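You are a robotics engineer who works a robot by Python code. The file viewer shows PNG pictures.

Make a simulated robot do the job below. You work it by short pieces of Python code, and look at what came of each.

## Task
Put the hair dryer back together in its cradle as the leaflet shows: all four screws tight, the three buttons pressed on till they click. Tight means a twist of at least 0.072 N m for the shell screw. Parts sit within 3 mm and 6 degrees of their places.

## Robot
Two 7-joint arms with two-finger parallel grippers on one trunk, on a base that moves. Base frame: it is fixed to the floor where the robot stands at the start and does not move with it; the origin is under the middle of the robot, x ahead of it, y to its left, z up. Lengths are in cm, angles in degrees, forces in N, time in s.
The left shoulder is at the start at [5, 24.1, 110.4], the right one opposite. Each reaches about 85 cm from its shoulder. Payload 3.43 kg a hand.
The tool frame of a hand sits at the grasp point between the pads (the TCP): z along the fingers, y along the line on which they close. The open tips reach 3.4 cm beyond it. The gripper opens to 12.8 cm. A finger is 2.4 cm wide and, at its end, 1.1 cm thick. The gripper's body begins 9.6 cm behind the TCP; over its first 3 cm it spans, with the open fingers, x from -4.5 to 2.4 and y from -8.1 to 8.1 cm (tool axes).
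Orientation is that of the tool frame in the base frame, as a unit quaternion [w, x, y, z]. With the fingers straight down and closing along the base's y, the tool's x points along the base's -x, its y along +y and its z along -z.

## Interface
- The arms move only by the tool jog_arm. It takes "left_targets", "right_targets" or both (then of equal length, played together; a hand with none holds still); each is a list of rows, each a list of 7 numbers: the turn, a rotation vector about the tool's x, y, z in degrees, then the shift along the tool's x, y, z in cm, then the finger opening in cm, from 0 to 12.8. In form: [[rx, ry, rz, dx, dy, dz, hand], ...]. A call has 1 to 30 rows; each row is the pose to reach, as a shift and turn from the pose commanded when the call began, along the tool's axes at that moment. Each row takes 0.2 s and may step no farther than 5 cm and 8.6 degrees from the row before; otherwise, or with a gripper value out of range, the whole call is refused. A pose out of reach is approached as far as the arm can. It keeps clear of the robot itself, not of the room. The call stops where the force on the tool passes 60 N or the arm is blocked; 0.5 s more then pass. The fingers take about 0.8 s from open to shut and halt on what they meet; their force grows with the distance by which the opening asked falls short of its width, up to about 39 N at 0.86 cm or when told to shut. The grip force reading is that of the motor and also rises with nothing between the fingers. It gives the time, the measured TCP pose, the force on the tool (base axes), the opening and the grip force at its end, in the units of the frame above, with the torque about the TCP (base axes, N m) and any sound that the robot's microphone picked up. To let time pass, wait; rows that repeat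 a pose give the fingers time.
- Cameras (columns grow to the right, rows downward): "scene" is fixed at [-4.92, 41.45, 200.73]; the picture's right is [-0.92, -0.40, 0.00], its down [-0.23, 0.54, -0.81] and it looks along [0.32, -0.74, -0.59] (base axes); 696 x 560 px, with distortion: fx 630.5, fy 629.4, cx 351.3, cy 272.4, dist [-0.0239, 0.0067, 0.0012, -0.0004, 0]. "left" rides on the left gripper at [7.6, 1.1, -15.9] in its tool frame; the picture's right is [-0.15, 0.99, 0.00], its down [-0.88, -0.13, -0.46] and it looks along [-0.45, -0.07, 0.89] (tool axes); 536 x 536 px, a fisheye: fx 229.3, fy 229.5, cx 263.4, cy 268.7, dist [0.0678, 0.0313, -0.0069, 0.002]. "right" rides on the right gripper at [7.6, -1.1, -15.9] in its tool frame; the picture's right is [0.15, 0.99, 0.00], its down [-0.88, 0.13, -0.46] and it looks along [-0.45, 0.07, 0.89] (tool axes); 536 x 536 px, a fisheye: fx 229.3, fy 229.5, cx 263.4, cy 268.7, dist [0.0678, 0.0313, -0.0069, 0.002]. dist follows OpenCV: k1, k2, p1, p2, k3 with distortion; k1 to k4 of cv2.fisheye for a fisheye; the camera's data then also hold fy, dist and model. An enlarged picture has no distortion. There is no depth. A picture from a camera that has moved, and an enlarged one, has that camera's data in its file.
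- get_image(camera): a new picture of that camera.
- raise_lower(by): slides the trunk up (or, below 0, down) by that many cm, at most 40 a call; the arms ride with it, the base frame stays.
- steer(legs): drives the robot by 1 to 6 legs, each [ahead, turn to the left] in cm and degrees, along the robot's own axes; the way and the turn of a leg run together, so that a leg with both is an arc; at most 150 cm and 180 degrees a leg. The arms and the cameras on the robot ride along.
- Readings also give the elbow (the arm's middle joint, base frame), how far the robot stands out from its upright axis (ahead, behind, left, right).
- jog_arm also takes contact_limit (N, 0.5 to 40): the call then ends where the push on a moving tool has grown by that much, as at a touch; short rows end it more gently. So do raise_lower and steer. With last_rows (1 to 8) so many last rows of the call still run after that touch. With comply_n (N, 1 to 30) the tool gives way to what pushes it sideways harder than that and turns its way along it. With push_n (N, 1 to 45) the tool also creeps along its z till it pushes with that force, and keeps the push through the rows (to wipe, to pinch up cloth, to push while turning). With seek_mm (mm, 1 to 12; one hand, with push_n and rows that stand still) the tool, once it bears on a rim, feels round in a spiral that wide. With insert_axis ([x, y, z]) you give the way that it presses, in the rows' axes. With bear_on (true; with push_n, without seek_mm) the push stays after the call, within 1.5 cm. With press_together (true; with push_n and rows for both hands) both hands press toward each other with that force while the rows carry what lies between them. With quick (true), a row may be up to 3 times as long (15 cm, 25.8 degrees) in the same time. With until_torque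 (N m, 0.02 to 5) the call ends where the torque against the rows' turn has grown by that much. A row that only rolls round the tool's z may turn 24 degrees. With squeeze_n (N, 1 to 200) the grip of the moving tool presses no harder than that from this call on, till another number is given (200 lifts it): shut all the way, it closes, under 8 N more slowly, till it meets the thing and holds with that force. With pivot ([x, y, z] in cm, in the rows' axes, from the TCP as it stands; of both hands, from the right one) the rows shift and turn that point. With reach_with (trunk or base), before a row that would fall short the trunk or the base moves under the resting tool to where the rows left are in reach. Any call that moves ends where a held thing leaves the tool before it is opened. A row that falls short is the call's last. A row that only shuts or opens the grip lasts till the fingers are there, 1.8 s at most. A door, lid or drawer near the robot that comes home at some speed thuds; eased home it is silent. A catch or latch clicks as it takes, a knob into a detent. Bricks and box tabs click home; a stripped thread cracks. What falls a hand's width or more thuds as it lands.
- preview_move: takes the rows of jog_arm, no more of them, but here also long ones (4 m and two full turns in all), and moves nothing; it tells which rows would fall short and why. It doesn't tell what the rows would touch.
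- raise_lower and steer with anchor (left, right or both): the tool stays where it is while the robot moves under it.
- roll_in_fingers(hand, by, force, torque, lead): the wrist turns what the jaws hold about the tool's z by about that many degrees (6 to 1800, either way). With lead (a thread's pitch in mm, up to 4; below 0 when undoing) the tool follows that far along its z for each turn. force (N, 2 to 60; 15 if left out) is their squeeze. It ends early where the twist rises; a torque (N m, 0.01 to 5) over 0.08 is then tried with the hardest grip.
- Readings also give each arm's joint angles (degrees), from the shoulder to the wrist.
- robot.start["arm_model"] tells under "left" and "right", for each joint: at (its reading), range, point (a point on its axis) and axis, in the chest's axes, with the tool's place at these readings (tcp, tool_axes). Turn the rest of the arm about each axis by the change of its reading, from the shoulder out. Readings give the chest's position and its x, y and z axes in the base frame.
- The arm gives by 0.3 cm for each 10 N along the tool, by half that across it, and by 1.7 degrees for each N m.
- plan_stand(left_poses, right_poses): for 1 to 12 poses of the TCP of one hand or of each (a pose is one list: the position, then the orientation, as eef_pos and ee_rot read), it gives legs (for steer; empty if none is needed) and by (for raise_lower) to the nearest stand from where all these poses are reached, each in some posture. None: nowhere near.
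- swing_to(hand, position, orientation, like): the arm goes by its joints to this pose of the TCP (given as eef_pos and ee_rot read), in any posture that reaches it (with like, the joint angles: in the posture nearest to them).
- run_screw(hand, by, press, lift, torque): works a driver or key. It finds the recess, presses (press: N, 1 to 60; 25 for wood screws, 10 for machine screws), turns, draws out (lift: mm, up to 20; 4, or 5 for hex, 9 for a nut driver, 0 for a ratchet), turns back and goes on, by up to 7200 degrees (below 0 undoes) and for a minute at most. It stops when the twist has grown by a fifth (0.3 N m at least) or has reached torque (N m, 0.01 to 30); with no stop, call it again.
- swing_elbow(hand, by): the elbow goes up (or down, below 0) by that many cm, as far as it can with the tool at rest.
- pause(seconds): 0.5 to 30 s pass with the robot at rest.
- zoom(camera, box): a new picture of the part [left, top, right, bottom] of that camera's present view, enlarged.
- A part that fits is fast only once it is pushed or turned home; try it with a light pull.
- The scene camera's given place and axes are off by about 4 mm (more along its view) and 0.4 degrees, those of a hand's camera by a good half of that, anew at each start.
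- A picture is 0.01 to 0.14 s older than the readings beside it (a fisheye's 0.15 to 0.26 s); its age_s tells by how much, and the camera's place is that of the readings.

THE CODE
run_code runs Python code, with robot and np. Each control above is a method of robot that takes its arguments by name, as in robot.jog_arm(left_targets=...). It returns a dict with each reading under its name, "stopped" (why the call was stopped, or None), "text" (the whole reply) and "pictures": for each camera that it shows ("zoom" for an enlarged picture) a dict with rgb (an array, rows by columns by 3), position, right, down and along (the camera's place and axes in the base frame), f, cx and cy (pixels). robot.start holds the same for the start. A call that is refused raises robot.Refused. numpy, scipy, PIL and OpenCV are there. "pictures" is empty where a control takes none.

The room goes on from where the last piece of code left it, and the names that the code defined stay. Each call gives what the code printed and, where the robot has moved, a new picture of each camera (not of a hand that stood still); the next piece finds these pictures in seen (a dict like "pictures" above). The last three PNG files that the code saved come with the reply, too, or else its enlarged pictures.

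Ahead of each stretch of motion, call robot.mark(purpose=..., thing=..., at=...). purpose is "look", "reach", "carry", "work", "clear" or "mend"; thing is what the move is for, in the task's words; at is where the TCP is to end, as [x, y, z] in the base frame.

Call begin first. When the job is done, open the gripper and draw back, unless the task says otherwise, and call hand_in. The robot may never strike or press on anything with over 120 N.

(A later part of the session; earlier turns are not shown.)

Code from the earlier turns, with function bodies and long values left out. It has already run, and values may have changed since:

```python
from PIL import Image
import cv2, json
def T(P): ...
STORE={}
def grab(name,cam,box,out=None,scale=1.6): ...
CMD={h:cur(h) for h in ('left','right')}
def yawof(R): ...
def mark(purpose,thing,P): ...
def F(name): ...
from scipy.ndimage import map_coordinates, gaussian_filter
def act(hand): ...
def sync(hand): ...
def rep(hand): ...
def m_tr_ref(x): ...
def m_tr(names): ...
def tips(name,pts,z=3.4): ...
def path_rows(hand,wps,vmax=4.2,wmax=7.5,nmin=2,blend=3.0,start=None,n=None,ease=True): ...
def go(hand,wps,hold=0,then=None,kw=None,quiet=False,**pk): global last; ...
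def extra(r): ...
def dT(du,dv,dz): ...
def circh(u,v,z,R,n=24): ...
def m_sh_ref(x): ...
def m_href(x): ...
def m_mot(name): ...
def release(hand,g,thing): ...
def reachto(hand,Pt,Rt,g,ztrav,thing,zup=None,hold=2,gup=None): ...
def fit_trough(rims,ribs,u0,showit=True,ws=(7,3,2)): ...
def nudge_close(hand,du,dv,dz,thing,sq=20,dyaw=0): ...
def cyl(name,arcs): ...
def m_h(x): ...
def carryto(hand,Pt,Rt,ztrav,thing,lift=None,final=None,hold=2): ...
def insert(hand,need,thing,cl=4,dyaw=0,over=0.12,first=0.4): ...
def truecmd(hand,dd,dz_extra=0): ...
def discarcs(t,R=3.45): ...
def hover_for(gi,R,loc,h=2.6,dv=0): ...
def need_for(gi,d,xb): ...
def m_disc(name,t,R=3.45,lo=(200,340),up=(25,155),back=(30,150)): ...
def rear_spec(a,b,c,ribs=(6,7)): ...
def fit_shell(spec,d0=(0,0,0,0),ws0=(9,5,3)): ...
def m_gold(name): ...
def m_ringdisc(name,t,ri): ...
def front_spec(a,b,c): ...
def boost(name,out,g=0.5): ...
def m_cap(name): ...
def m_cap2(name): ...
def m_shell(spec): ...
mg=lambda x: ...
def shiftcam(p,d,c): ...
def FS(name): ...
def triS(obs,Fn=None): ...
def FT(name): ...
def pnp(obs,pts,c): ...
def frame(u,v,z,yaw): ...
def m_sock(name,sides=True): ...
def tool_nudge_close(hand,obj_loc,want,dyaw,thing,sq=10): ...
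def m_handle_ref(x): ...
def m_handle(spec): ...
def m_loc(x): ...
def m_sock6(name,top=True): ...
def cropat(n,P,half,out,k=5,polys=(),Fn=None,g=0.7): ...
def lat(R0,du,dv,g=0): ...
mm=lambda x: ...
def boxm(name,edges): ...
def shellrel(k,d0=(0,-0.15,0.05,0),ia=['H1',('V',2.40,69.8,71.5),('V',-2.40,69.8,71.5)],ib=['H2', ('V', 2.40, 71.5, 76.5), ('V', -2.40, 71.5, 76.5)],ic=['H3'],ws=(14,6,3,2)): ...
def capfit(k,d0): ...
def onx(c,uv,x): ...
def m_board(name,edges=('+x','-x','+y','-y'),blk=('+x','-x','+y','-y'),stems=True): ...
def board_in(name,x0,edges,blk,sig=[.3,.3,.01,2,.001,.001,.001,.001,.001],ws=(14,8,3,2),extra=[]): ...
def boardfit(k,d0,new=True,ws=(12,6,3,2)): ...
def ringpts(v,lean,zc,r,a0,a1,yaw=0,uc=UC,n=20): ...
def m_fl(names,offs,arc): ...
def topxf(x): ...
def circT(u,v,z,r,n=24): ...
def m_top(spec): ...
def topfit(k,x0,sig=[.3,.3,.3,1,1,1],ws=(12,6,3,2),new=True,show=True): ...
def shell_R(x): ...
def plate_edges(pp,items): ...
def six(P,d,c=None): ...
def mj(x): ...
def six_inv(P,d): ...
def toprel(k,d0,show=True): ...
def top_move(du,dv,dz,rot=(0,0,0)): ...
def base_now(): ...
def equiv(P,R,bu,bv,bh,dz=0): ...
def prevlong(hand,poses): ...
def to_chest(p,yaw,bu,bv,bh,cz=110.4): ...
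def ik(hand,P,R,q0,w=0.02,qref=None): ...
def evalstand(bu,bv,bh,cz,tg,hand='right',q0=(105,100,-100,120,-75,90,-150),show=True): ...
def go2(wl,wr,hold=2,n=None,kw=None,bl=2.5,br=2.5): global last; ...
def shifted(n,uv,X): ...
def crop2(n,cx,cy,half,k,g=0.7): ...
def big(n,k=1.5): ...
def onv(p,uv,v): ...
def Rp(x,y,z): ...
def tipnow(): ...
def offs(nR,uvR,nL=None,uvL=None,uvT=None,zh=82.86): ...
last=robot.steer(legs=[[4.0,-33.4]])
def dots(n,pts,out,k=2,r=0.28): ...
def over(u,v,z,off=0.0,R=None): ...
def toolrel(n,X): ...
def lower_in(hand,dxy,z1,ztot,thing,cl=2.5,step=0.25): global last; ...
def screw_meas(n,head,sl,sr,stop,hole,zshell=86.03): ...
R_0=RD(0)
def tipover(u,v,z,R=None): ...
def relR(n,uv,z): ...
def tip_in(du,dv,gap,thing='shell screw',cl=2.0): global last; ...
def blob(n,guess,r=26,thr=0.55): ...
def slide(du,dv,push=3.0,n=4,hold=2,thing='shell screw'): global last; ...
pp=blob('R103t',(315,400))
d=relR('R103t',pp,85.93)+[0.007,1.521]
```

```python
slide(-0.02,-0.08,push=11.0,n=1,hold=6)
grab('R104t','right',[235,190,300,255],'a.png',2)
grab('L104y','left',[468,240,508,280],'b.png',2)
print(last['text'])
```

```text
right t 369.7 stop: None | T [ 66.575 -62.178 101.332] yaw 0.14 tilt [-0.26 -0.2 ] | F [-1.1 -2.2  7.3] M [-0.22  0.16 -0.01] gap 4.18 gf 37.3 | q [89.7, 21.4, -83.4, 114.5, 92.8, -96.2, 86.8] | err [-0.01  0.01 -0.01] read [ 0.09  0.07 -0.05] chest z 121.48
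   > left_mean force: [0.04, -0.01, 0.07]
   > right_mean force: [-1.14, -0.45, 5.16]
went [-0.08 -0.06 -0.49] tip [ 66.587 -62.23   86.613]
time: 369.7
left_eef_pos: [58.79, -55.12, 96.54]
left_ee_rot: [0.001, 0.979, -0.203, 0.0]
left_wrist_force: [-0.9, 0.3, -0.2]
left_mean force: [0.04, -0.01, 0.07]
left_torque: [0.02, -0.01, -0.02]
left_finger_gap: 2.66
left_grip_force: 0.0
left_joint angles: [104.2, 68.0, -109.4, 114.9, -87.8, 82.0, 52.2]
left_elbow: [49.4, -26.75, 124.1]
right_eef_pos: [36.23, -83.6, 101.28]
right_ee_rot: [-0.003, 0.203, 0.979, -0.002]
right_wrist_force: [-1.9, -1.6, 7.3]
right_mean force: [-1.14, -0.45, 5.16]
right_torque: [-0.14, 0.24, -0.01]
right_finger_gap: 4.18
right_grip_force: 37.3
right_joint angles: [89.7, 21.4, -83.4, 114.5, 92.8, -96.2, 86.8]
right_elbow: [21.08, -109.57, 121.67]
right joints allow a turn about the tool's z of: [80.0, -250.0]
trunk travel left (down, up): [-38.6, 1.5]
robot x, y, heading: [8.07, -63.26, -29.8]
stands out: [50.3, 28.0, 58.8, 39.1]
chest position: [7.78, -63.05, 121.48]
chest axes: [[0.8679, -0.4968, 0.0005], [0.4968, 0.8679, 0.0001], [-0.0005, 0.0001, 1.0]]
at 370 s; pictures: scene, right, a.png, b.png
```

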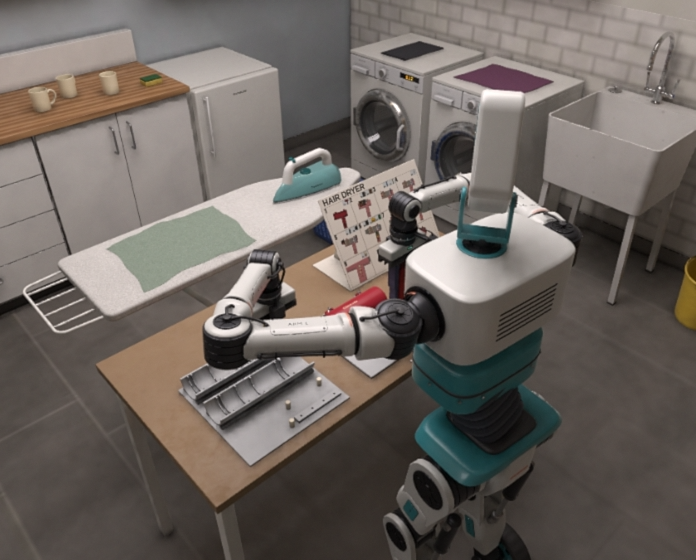

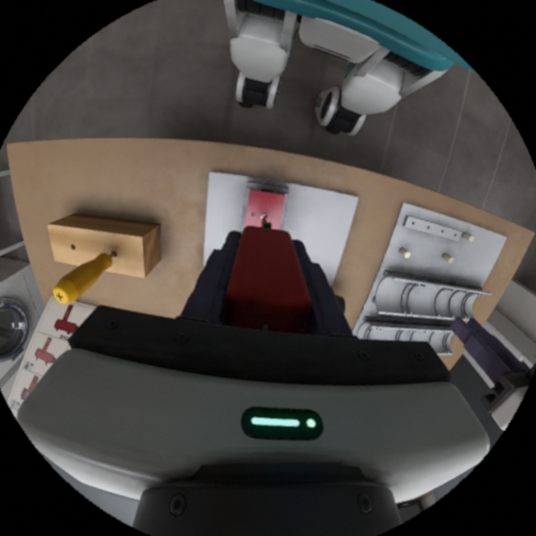

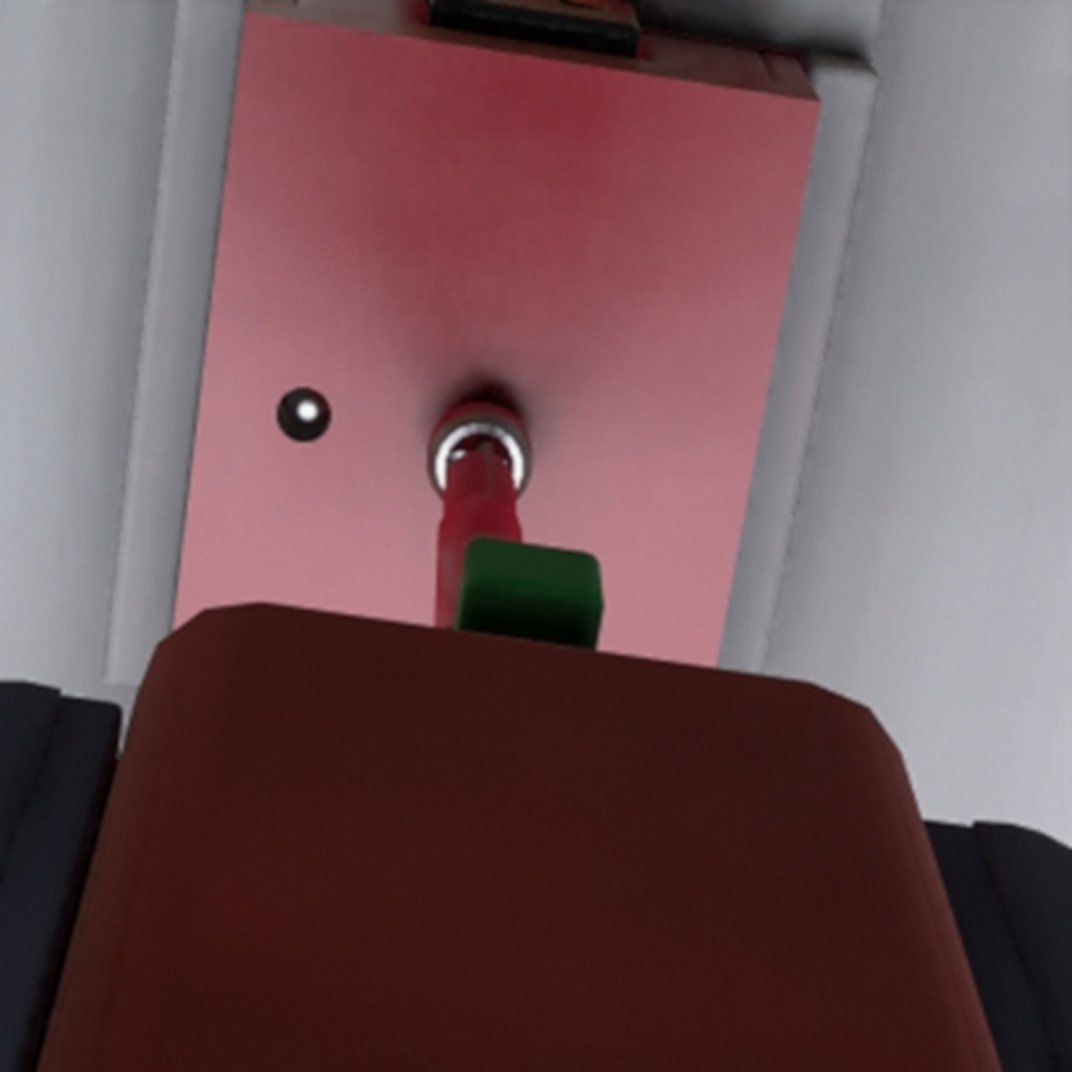

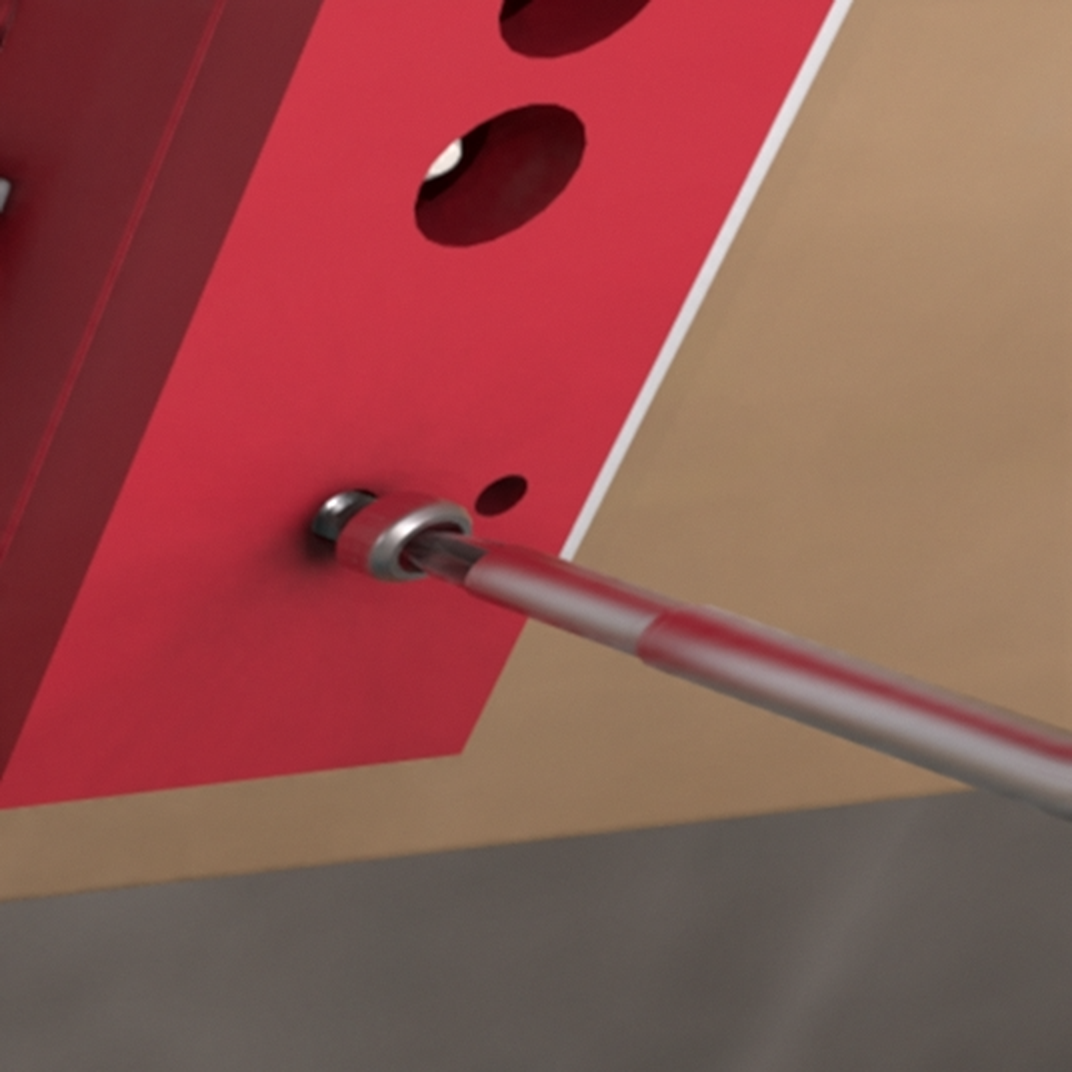

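```python
slide(-0.05,-0.10,push=11.0,n=1,hold=8)
grab('R105t','right',[235,190,300,255],'a.png',2)
grab('L105y','left',[468,240,508,280],'b.png',2)
print(last['right_torque'],[k for k in last.keys() if k not in robot.start])
```

```text
right t 375.0 stop: None | T [ 66.497 -62.196 101.052] yaw 0.24 tilt [-0.12 -0.09] | F [-2.  -0.4  7. ] M [-0.13  0.18  0.01] gap 4.18 gf 37.0 | q [89.4, 21.6, -83.6, 114.8, 92.2, -95.9, 86.9] | err [-0.  0. -0.] read [ 0.11 -0.09 -0.1 ] chest z 121.48
   > left_mean force: [0.05, 0.05, -0.08]
   > right_mean force: [-1.39, 0.21, 6.83]
went [-0.05 -0.02 -0.29] tip [ 66.545 -62.223  86.321]
[-0.05, 0.22, 0.01] ['left_mean force', 'right_mean force', "right joints allow a turn about the tool's z of"]
at 376 s; pictures: scene, right, a.png, b.png
```

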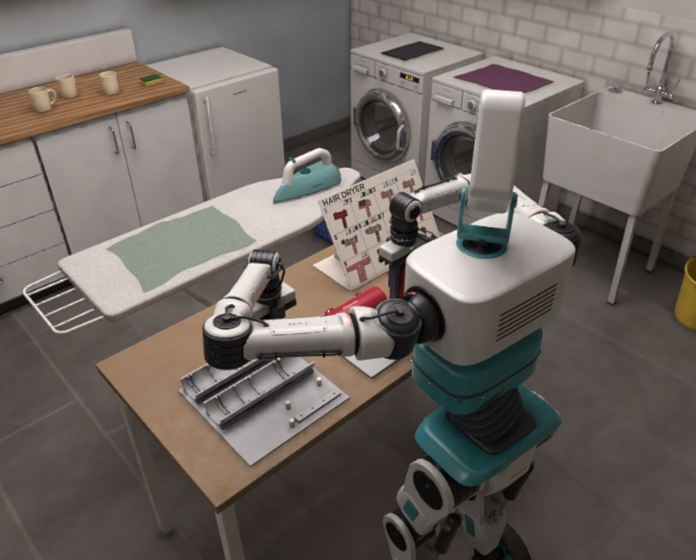

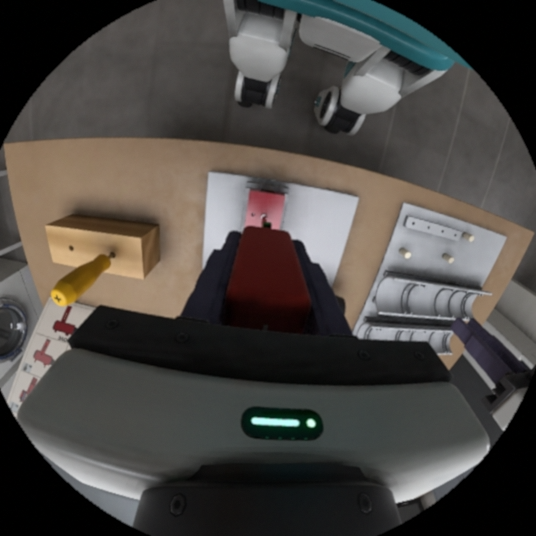

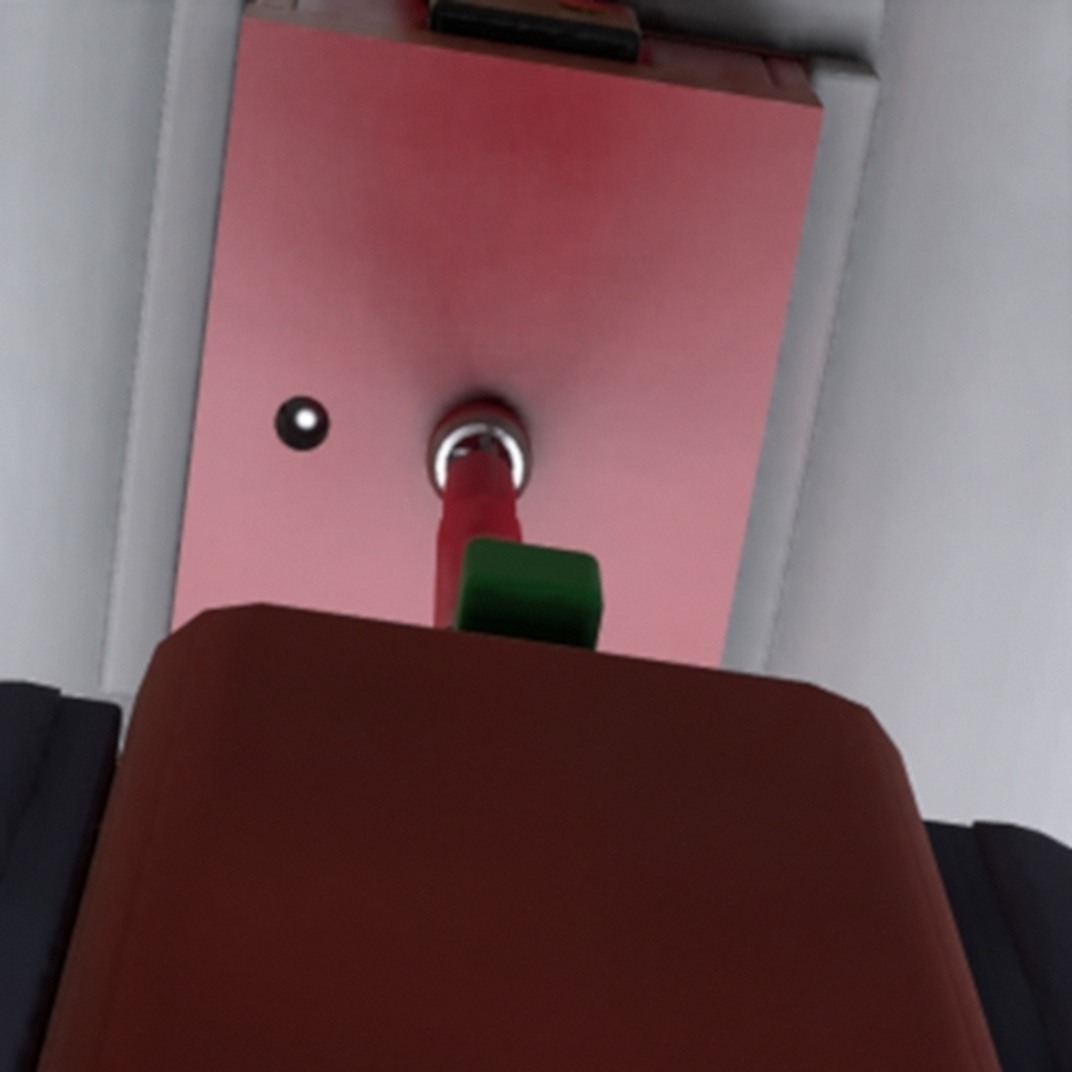

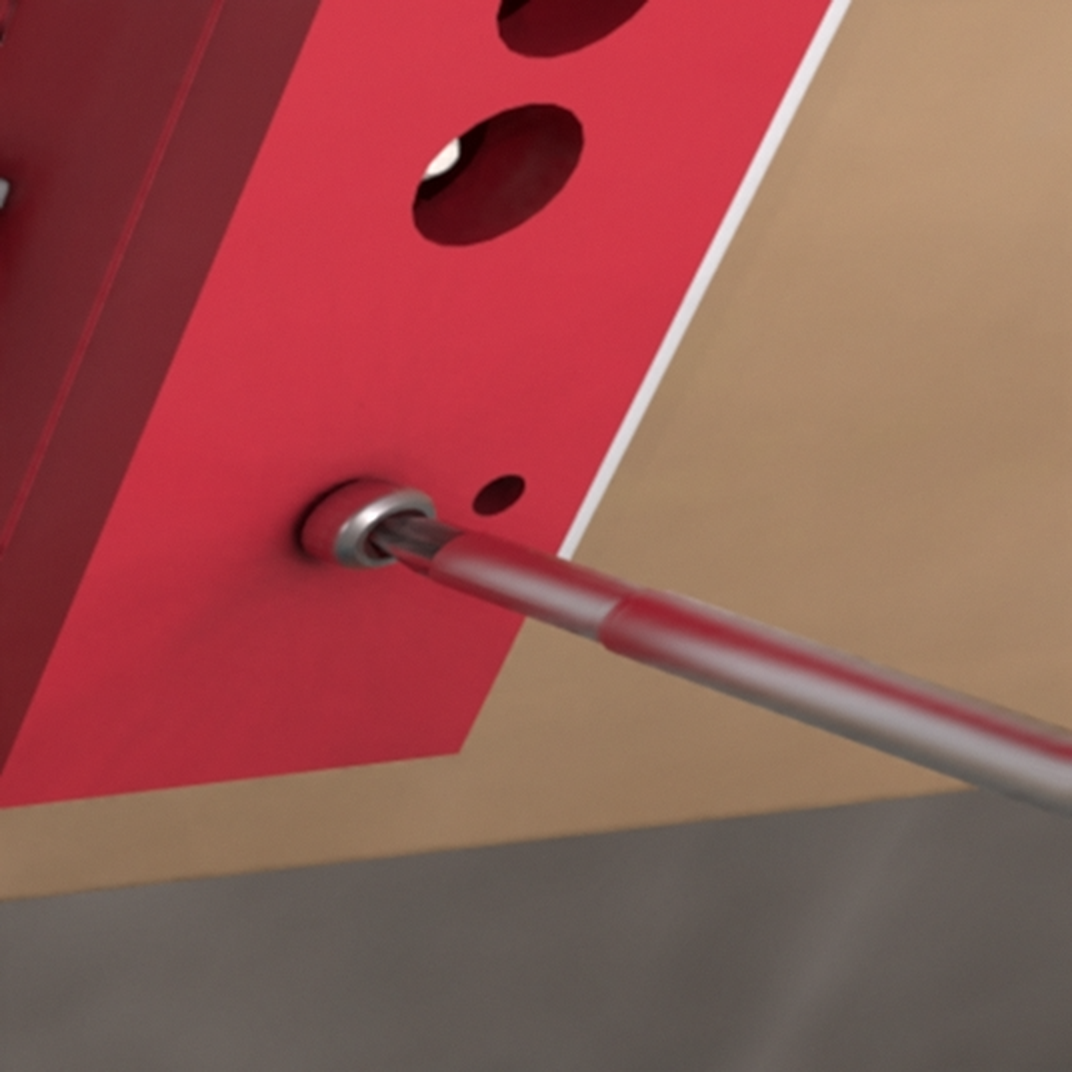

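```python
grab('L106a','left',[468,240,508,280],None,2)
slide(-0.04,0.0,push=11.0,n=1,hold=5)
print(last['text'][-200:])
grab('L106y','left',[468,240,508,280],None,2); grab('R106t','right',[235,190,300,255],None,2)
grab('L106z','left',[468,240,508,280],None,2)
Image.fromarray(np.hstack([crop2(n,400,535,65,4) for n in ('L105y','L106a','L106y','L106z')])).save('a.png')
print(last['right_torque'],last['time'])
```

```text
right t 379.5 stop: None | T [ 66.471 -62.273 101.059] yaw 0.36 tilt [-0.02  0.05] | F [-2.2 -2.2  8.7] M [-0.16  0.25  0.04] gap 4.18 gf 37.1 | q [89.2, 21.8, -83.7, 115.2, 91.9, -95.6, 87.0] | err [-0.01 -0.01  0.  ] read [ 0.01 -0.01 -0.34] chest z 121.47
   > left_mean force: [0.12, 0.01, 0.33]
   > right_mean force: [-1.01, 0.12, 8.09]
went [0.06 0.06 0.19] tip [ 66.542 -62.262  86.34 ]
t x, y, heading: [8.07, -63.25, -29.8]
stands out: [50.3, 28.0, 58.9, 39.3]
chest position: [7.8, -63.05, 121.47]
chest axes: [[0.8679, -0.4968, 0.0003], [0.4968, 0.8679, 0.0], [-0.0003, 0.0002, 1.0]]
[-0.05, 0.29, 0.04] 379.5
at 380 s; pictures: scene
```

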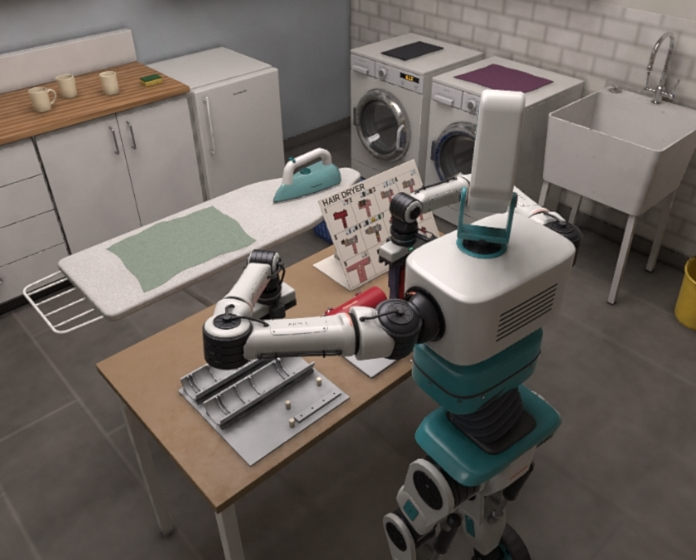

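```python
grab('L107a','left',[468,240,508,280],None,2)
Image.fromarray(np.vstack([np.hstack([crop2(n,400,535,55,5) for n in ('L105y','L106a','L106y')]),np.hstack([crop2(n,400,535,55,5) for n in ('L106z','L107a','L104y')])])).save('a.png')
r=robot.get_image(camera='left'); print(r['text'][:300]); print(r.keys())
```

```text
taken
dict_keys(['stopped', 'text', 'taken', 'pictures'])
at 382 s; pictures: a.png
```

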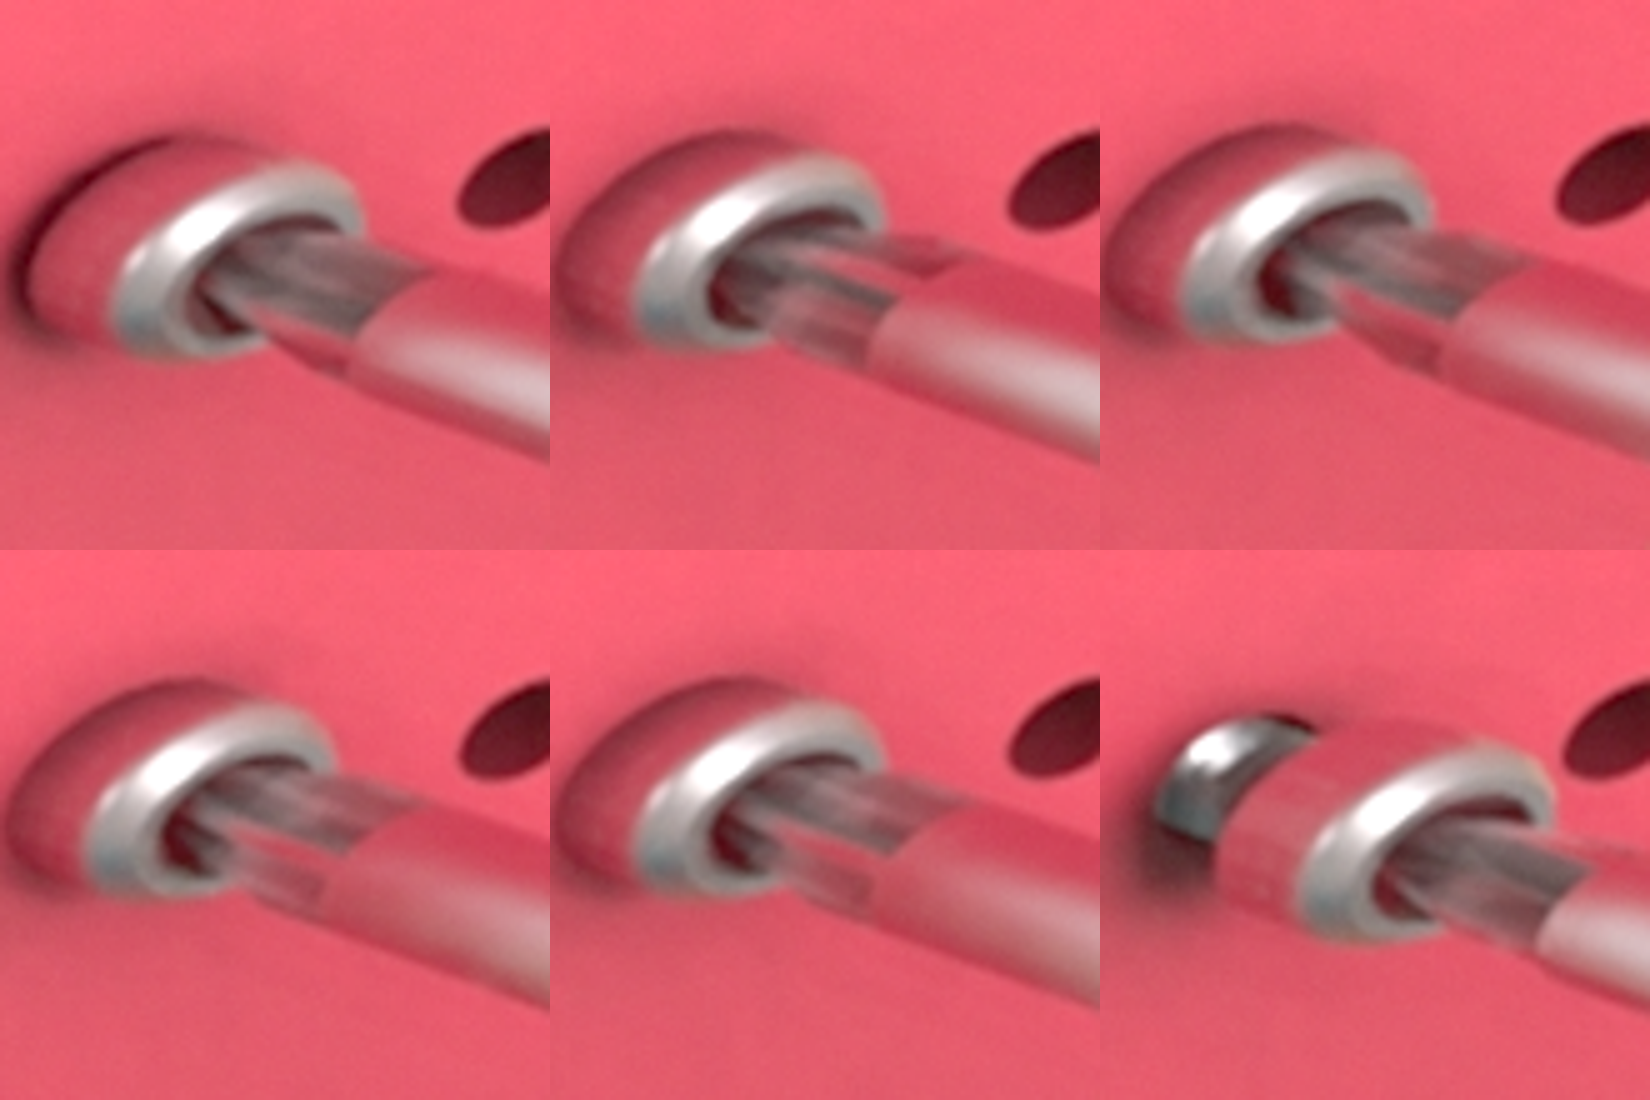

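```python
last=robot.pause(seconds=0.5); extra(last); print(last['right_torque'],last['right_wrist_force'],last['time'])
print(last['text'])
grab('L108a','left',[468,240,508,280],None,2)
Image.fromarray(np.hstack([crop2(n,400,535,55,5) for n in ('L107a','L108a')])).save('a.png')
```

```text
> left_mean force: [-0.16, -0.22, -0.3]
   > right_mean force: [-1.14, 0.56, 8.09]
[0.03, 0.08, 0.02] [0.2, 1.0, 6.8] 384.9
time: 384.9
left_eef_pos: [58.78, -55.1, 96.55]
left_ee_rot: [0.001, 0.979, -0.203, 0.0]
left_wrist_force: [0.6, -0.5, -0.1]
left_mean force: [-0.16, -0.22, -0.3]
left_torque: [0.01, 0.04, 0.01]
left_finger_gap: 2.66
left_grip_force: 0.1
left_joint angles: [104.2, 68.0, -109.4, 114.9, -87.8, 82.1, 52.2]
left_elbow: [49.4, -26.75, 124.1]
right_eef_pos: [36.13, -83.6, 100.91]
right_ee_rot: [0.001, 0.2, 0.98, 0.001]
right_wrist_force: [0.2, 1.0, 6.8]
right_mean force: [-1.14, 0.56, 8.09]
right_torque: [0.03, 0.08, 0.02]
right_finger_gap: 4.18
right_grip_force: 37.4
right_joint angles: [89.2, 22.0, -83.6, 115.1, 92.0, -95.6, 86.5]
right_elbow: [21.02, -109.37, 121.28]
trunk travel left (down, up): [-38.6, 1.5]
robot x, y, heading: [8.08, -63.26, -29.8]
stands out: [50.3, 28.0, 58.9, 39.4]
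chest position: [7.78, -63.04, 121.48]
chest axes: [[0.8679, -0.4968, 0.0006], [0.4968, 0.8679, 0.0], [-0.0005, 0.0003, 1.0]]
at 385 s; pictures: scene, a.png
```

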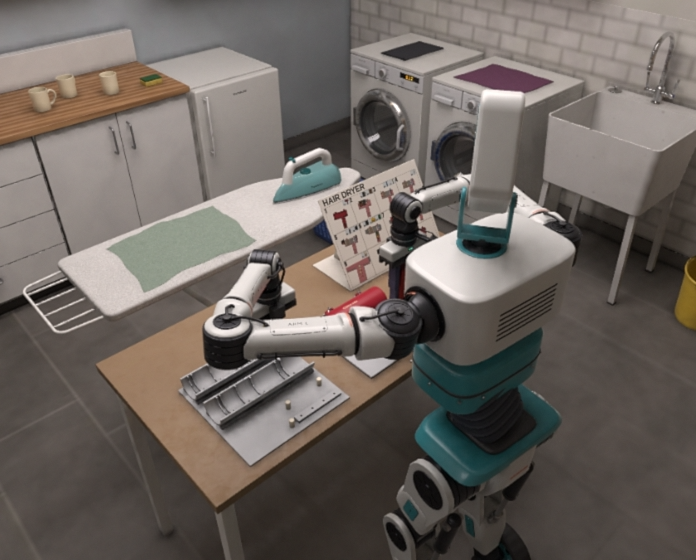

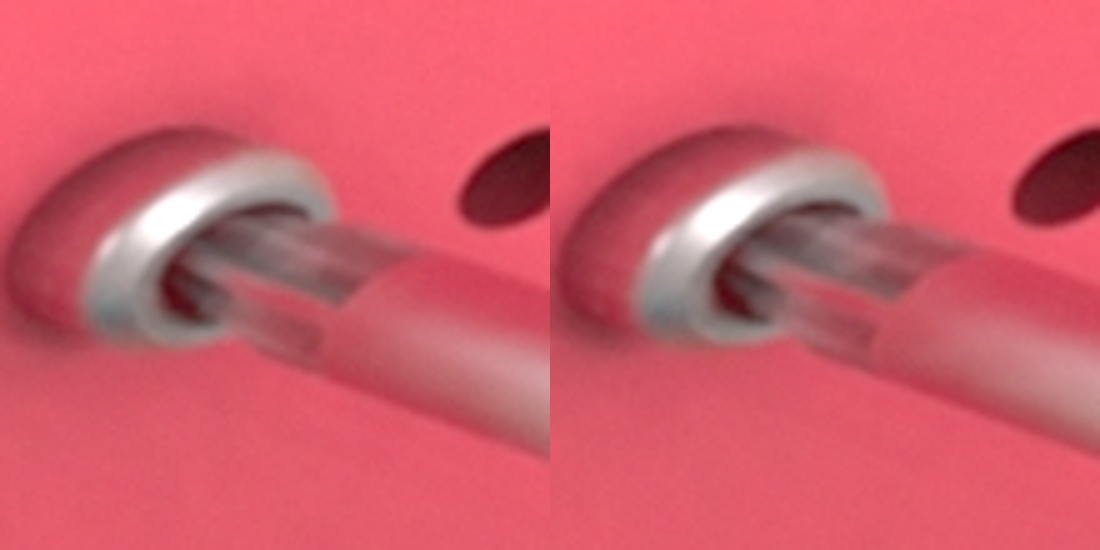

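```python
Pa,Ra=act('right'); mark('work','shell screw',Pa)
rows=[[0,0,float(k),0,0,0,0] for k in (0.75,1.5,2.25,3,3.75,4.5,5.25,6)]
last=robot.jog_arm(right_targets=rows+[rows[-1]],until_torque=0.11)
sync('right'); rep('right'); extra(last)
grab('L109a','left',[468,240,508,280],None,2); grab('R109t','right',[235,190,300,255],'b.png',2)
Image.fromarray(np.hstack([crop2(n,400,535,55,5) for n in ('L108a','L109a')])).save('a.png')
```

```text
right t 387.8 stop: stopped in row 2 (right hand): the torque grew by the amount asked; the commanded pose is now the measured one | T [ 66.621 -62.339 100.785] yaw 0.07 tilt [-0.01  0.31] | F [-0.1  0.4 -2.4] M [ 0.   -0.01  0.07] gap 4.18 gf 37.0 | q [89.1, 22.2, -83.6, 115.4, 91.9, -95.5, 86.9] | err [0. 0. 0.] read [-0.1   0.06 -0.03] chest z 121.46
   > stopped in row 2 (right hand): the torque grew by the amount asked; the commanded pose is now the measured one
at 388 s; pictures: scene, b.png, a.png
```

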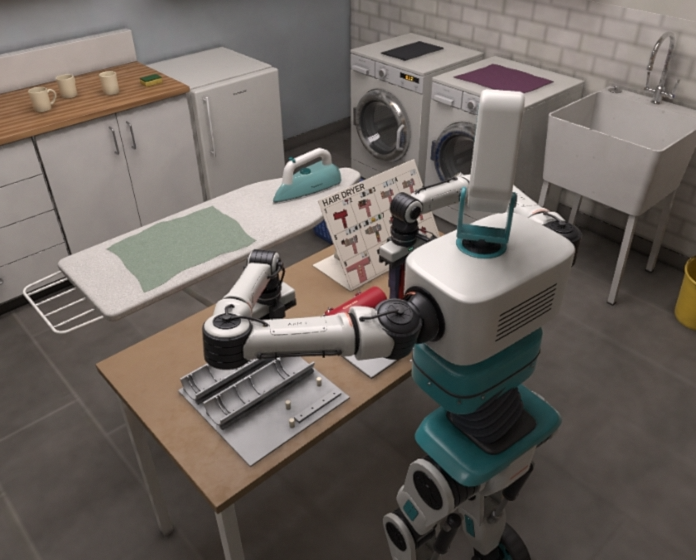

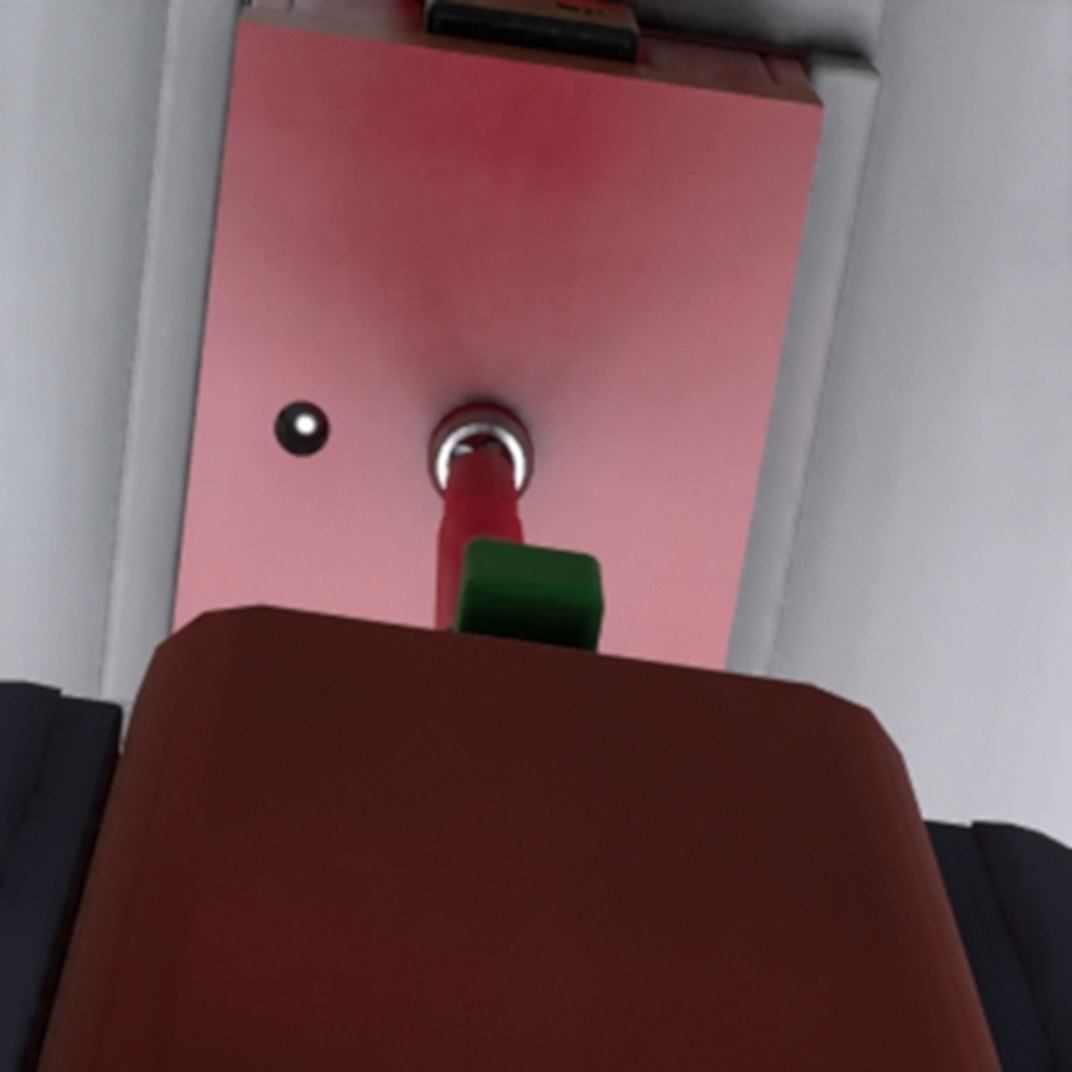

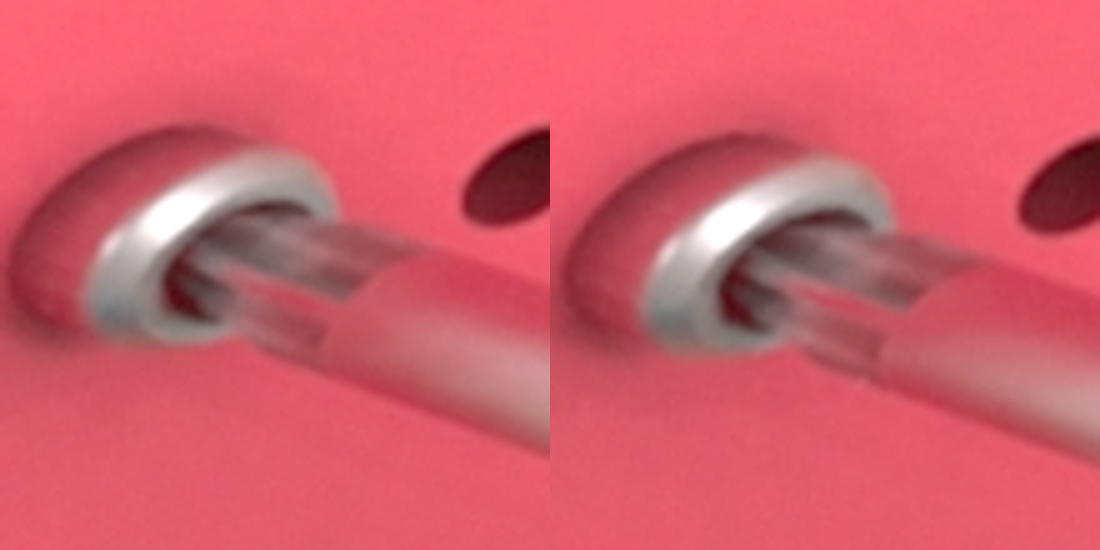

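```python
h2,res=triS([('R94a',308,893),('L100z',797,224)],F); print(h2,res)
P0,R0=CMD['right']
Pr=tipover(h2[0]+0.05,h2[1]-0.03,88.0)
mark('reach','shell screw',Pr)
go('right',[(P0+dT(0,0,1.0),R0,0,1.2),(P0+dT(0.5,0,2.6),R_0,0,2.5),(Pr+dT(-0.5,0,0.8),R_0,0,3.5),(Pr,R_0,0,1.2)],hold=2,blend=1.5)
print('tip',T(tipnow()))
grab('R110t','right',[235,190,300,255],'a.png',2)
grab('L110y','left',[480,185,520,225],'b.png',2)
grab('R110a','right',[225,120,315,210],'c.png',2)
```

```text
[ 75.858 -62.329  86.975] [0.08 0.08]
right t 389.7 stop: None | T [ 75.681 -62.18  102.679] yaw -0.01 tilt [-0.29 -0.13] | F [ 0.2 -0.  -2.6] M [0.03 0.   0.02] gap 4.18 gf 37.0 | q [90.8, 16.8, -82.5, 93.4, 91.4, -97.9, 70.6] | err [-0.15  0.18 -0.04] read [0.25 0.03 0.1 ] chest z 121.48
   > left_mean force: [0.0, 0.01, -0.01]
   > right_mean force: [0.95, -0.2, -2.89]
tip [ 75.679 -62.211  87.958]
at 390 s; pictures: scene, right, a.png, b.png, c.png
```

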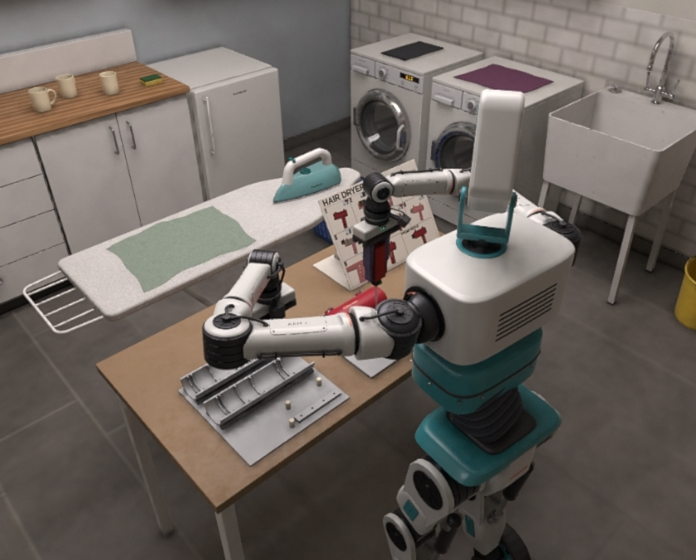

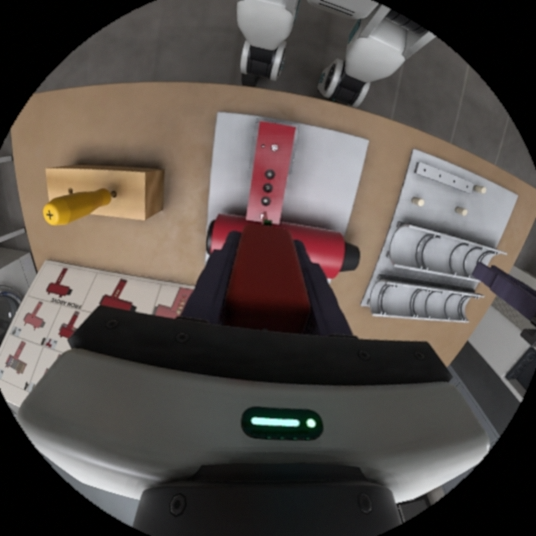

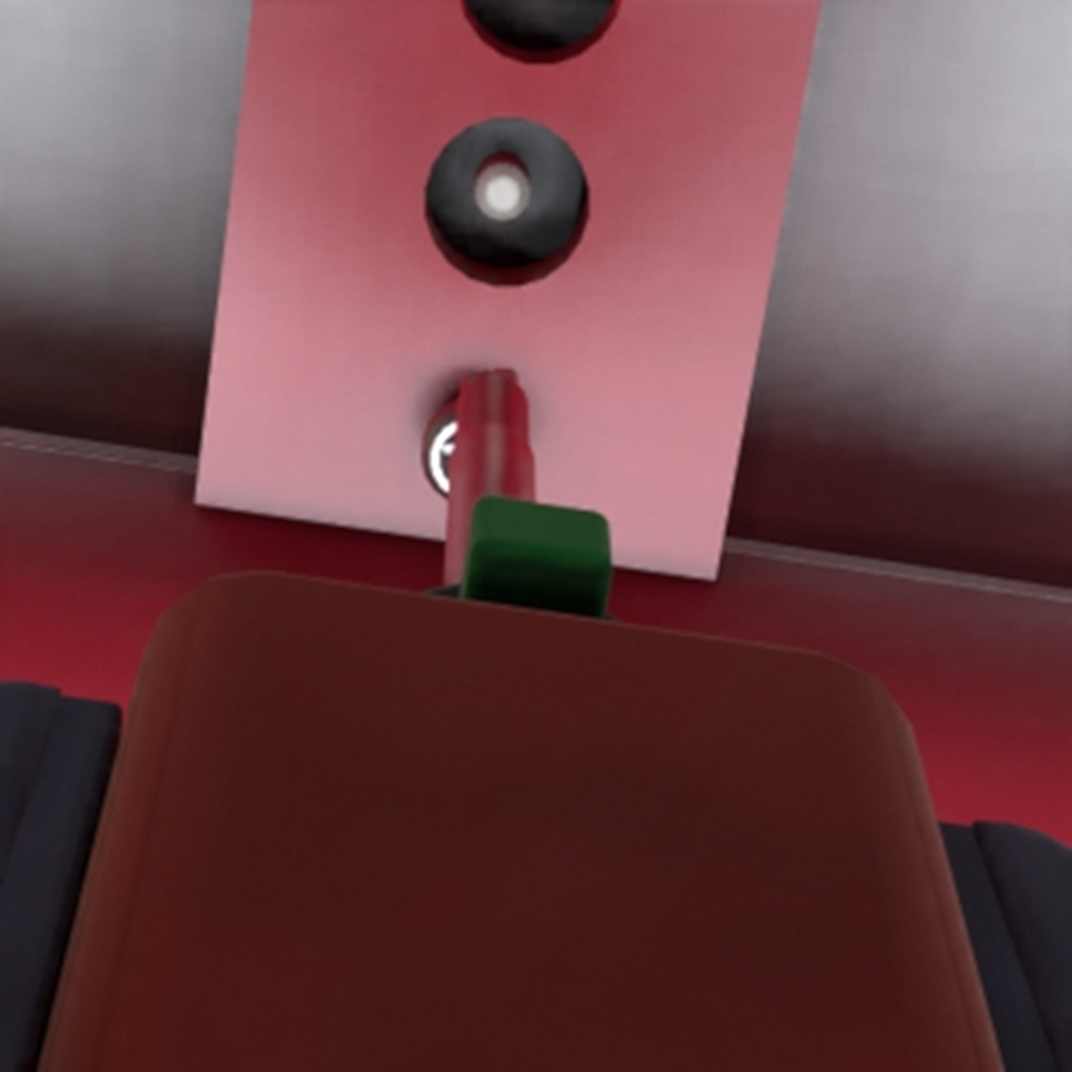

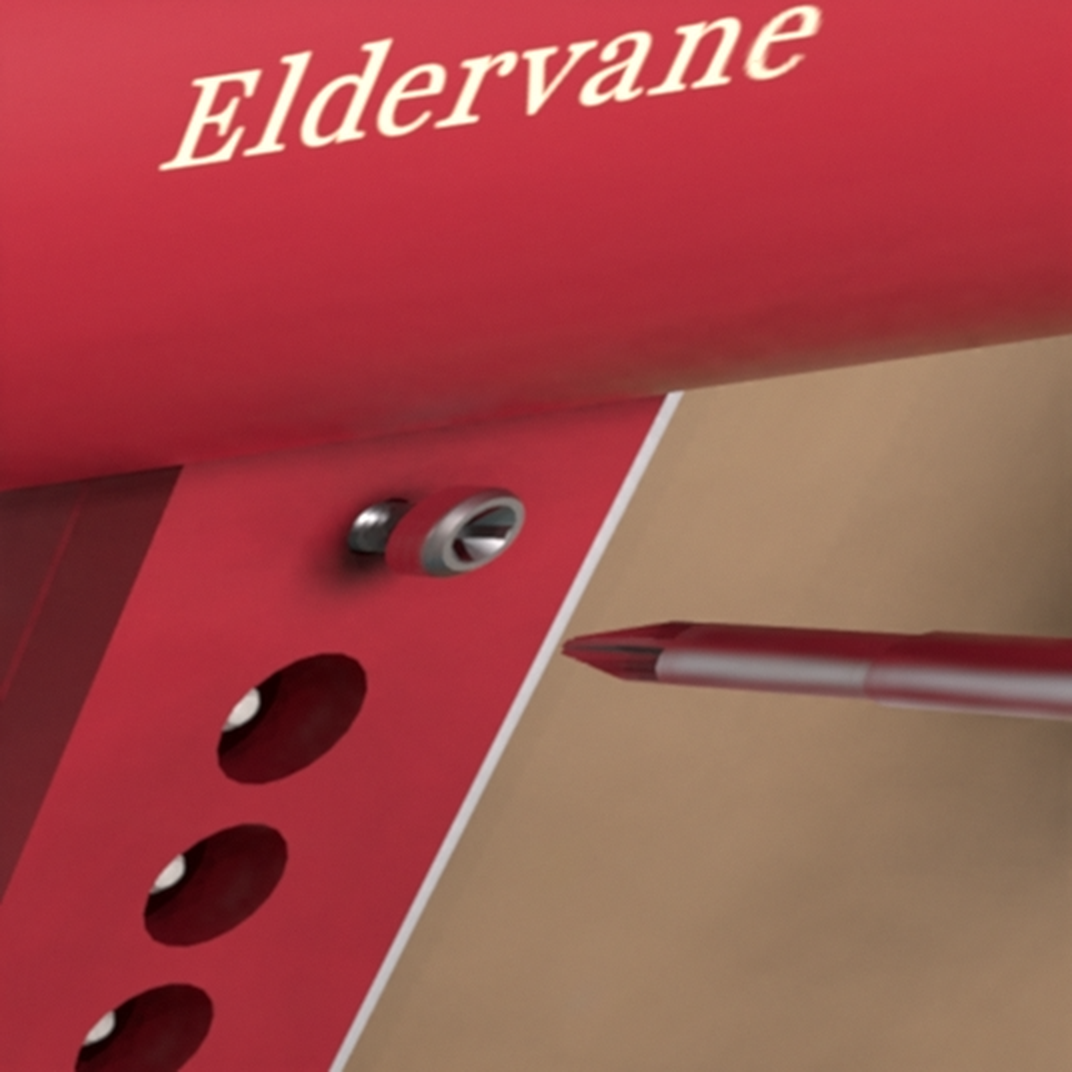

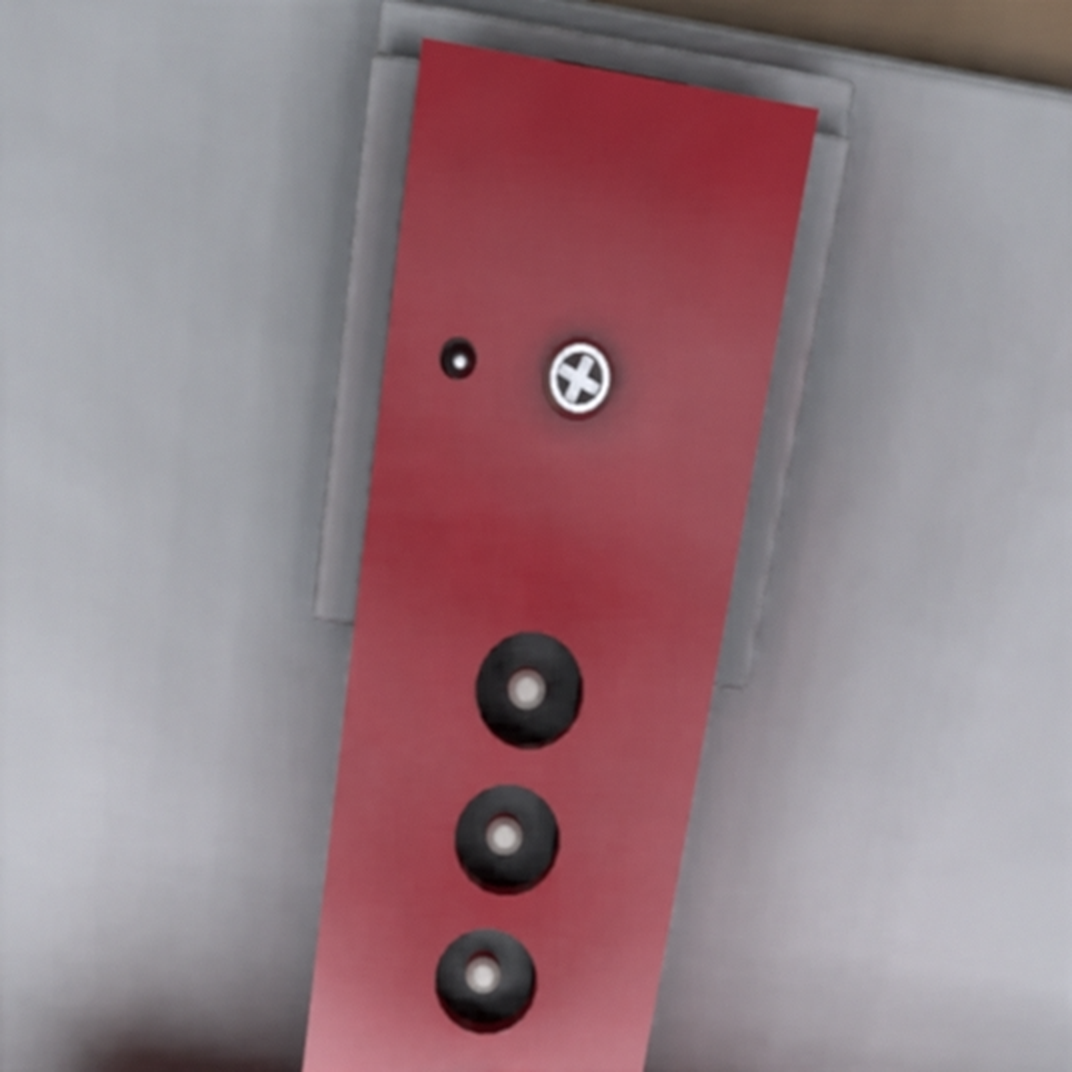

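```python
grab('L111a','left',[400,95,535,285],'a.png',2)
grab('L111b','left',[440,110,530,160],'b.png',2)
grab('S111','scene',[305,270,435,380],'c.png',1.5)
print(last['text'])
```

```text
time: 389.7
left_eef_pos: [58.83, -55.14, 96.52]
left_ee_rot: [0.001, 0.979, -0.203, 0.0]
left_wrist_force: [-0.5, 0.3, 0.3]
left_mean force: [0.0, 0.01, -0.01]
left_torque: [0.03, 0.01, -0.01]
left_finger_gap: 2.66
left_grip_force: 0.1
left_joint angles: [104.2, 68.0, -109.4, 114.9, -87.8, 82.1, 52.2]
left_elbow: [49.4, -26.75, 124.1]
right_eef_pos: [44.7, -87.35, 102.78]
right_ee_rot: [-0.002, 0.204, 0.979, -0.001]
right_wrist_force: [0.2, -0.1, -2.6]
right_mean force: [0.95, -0.2, -2.89]
right_torque: [0.03, -0.01, 0.02]
right_finger_gap: 4.18
right_grip_force: 37.0
right_joint angles: [90.8, 16.8, -82.5, 93.4, 91.4, -97.9, 70.6]
right_elbow: [23.0, -107.64, 122.3]
right joints allow a turn about the tool's z of: [100.0, -240.0]
trunk travel left (down, up): [-38.6, 1.5]
robot x, y, heading: [8.07, -63.25, -29.8]
stands out: [50.3, 28.0, 58.9, 37.0]
chest position: [7.84, -63.07, 121.48]
chest axes: [[0.8679, -0.4968, -0.0003], [0.4968, 0.8679, 0.0], [0.0002, -0.0002, 1.0]]
at 390 s; pictures: a.png, b.png, c.png
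```

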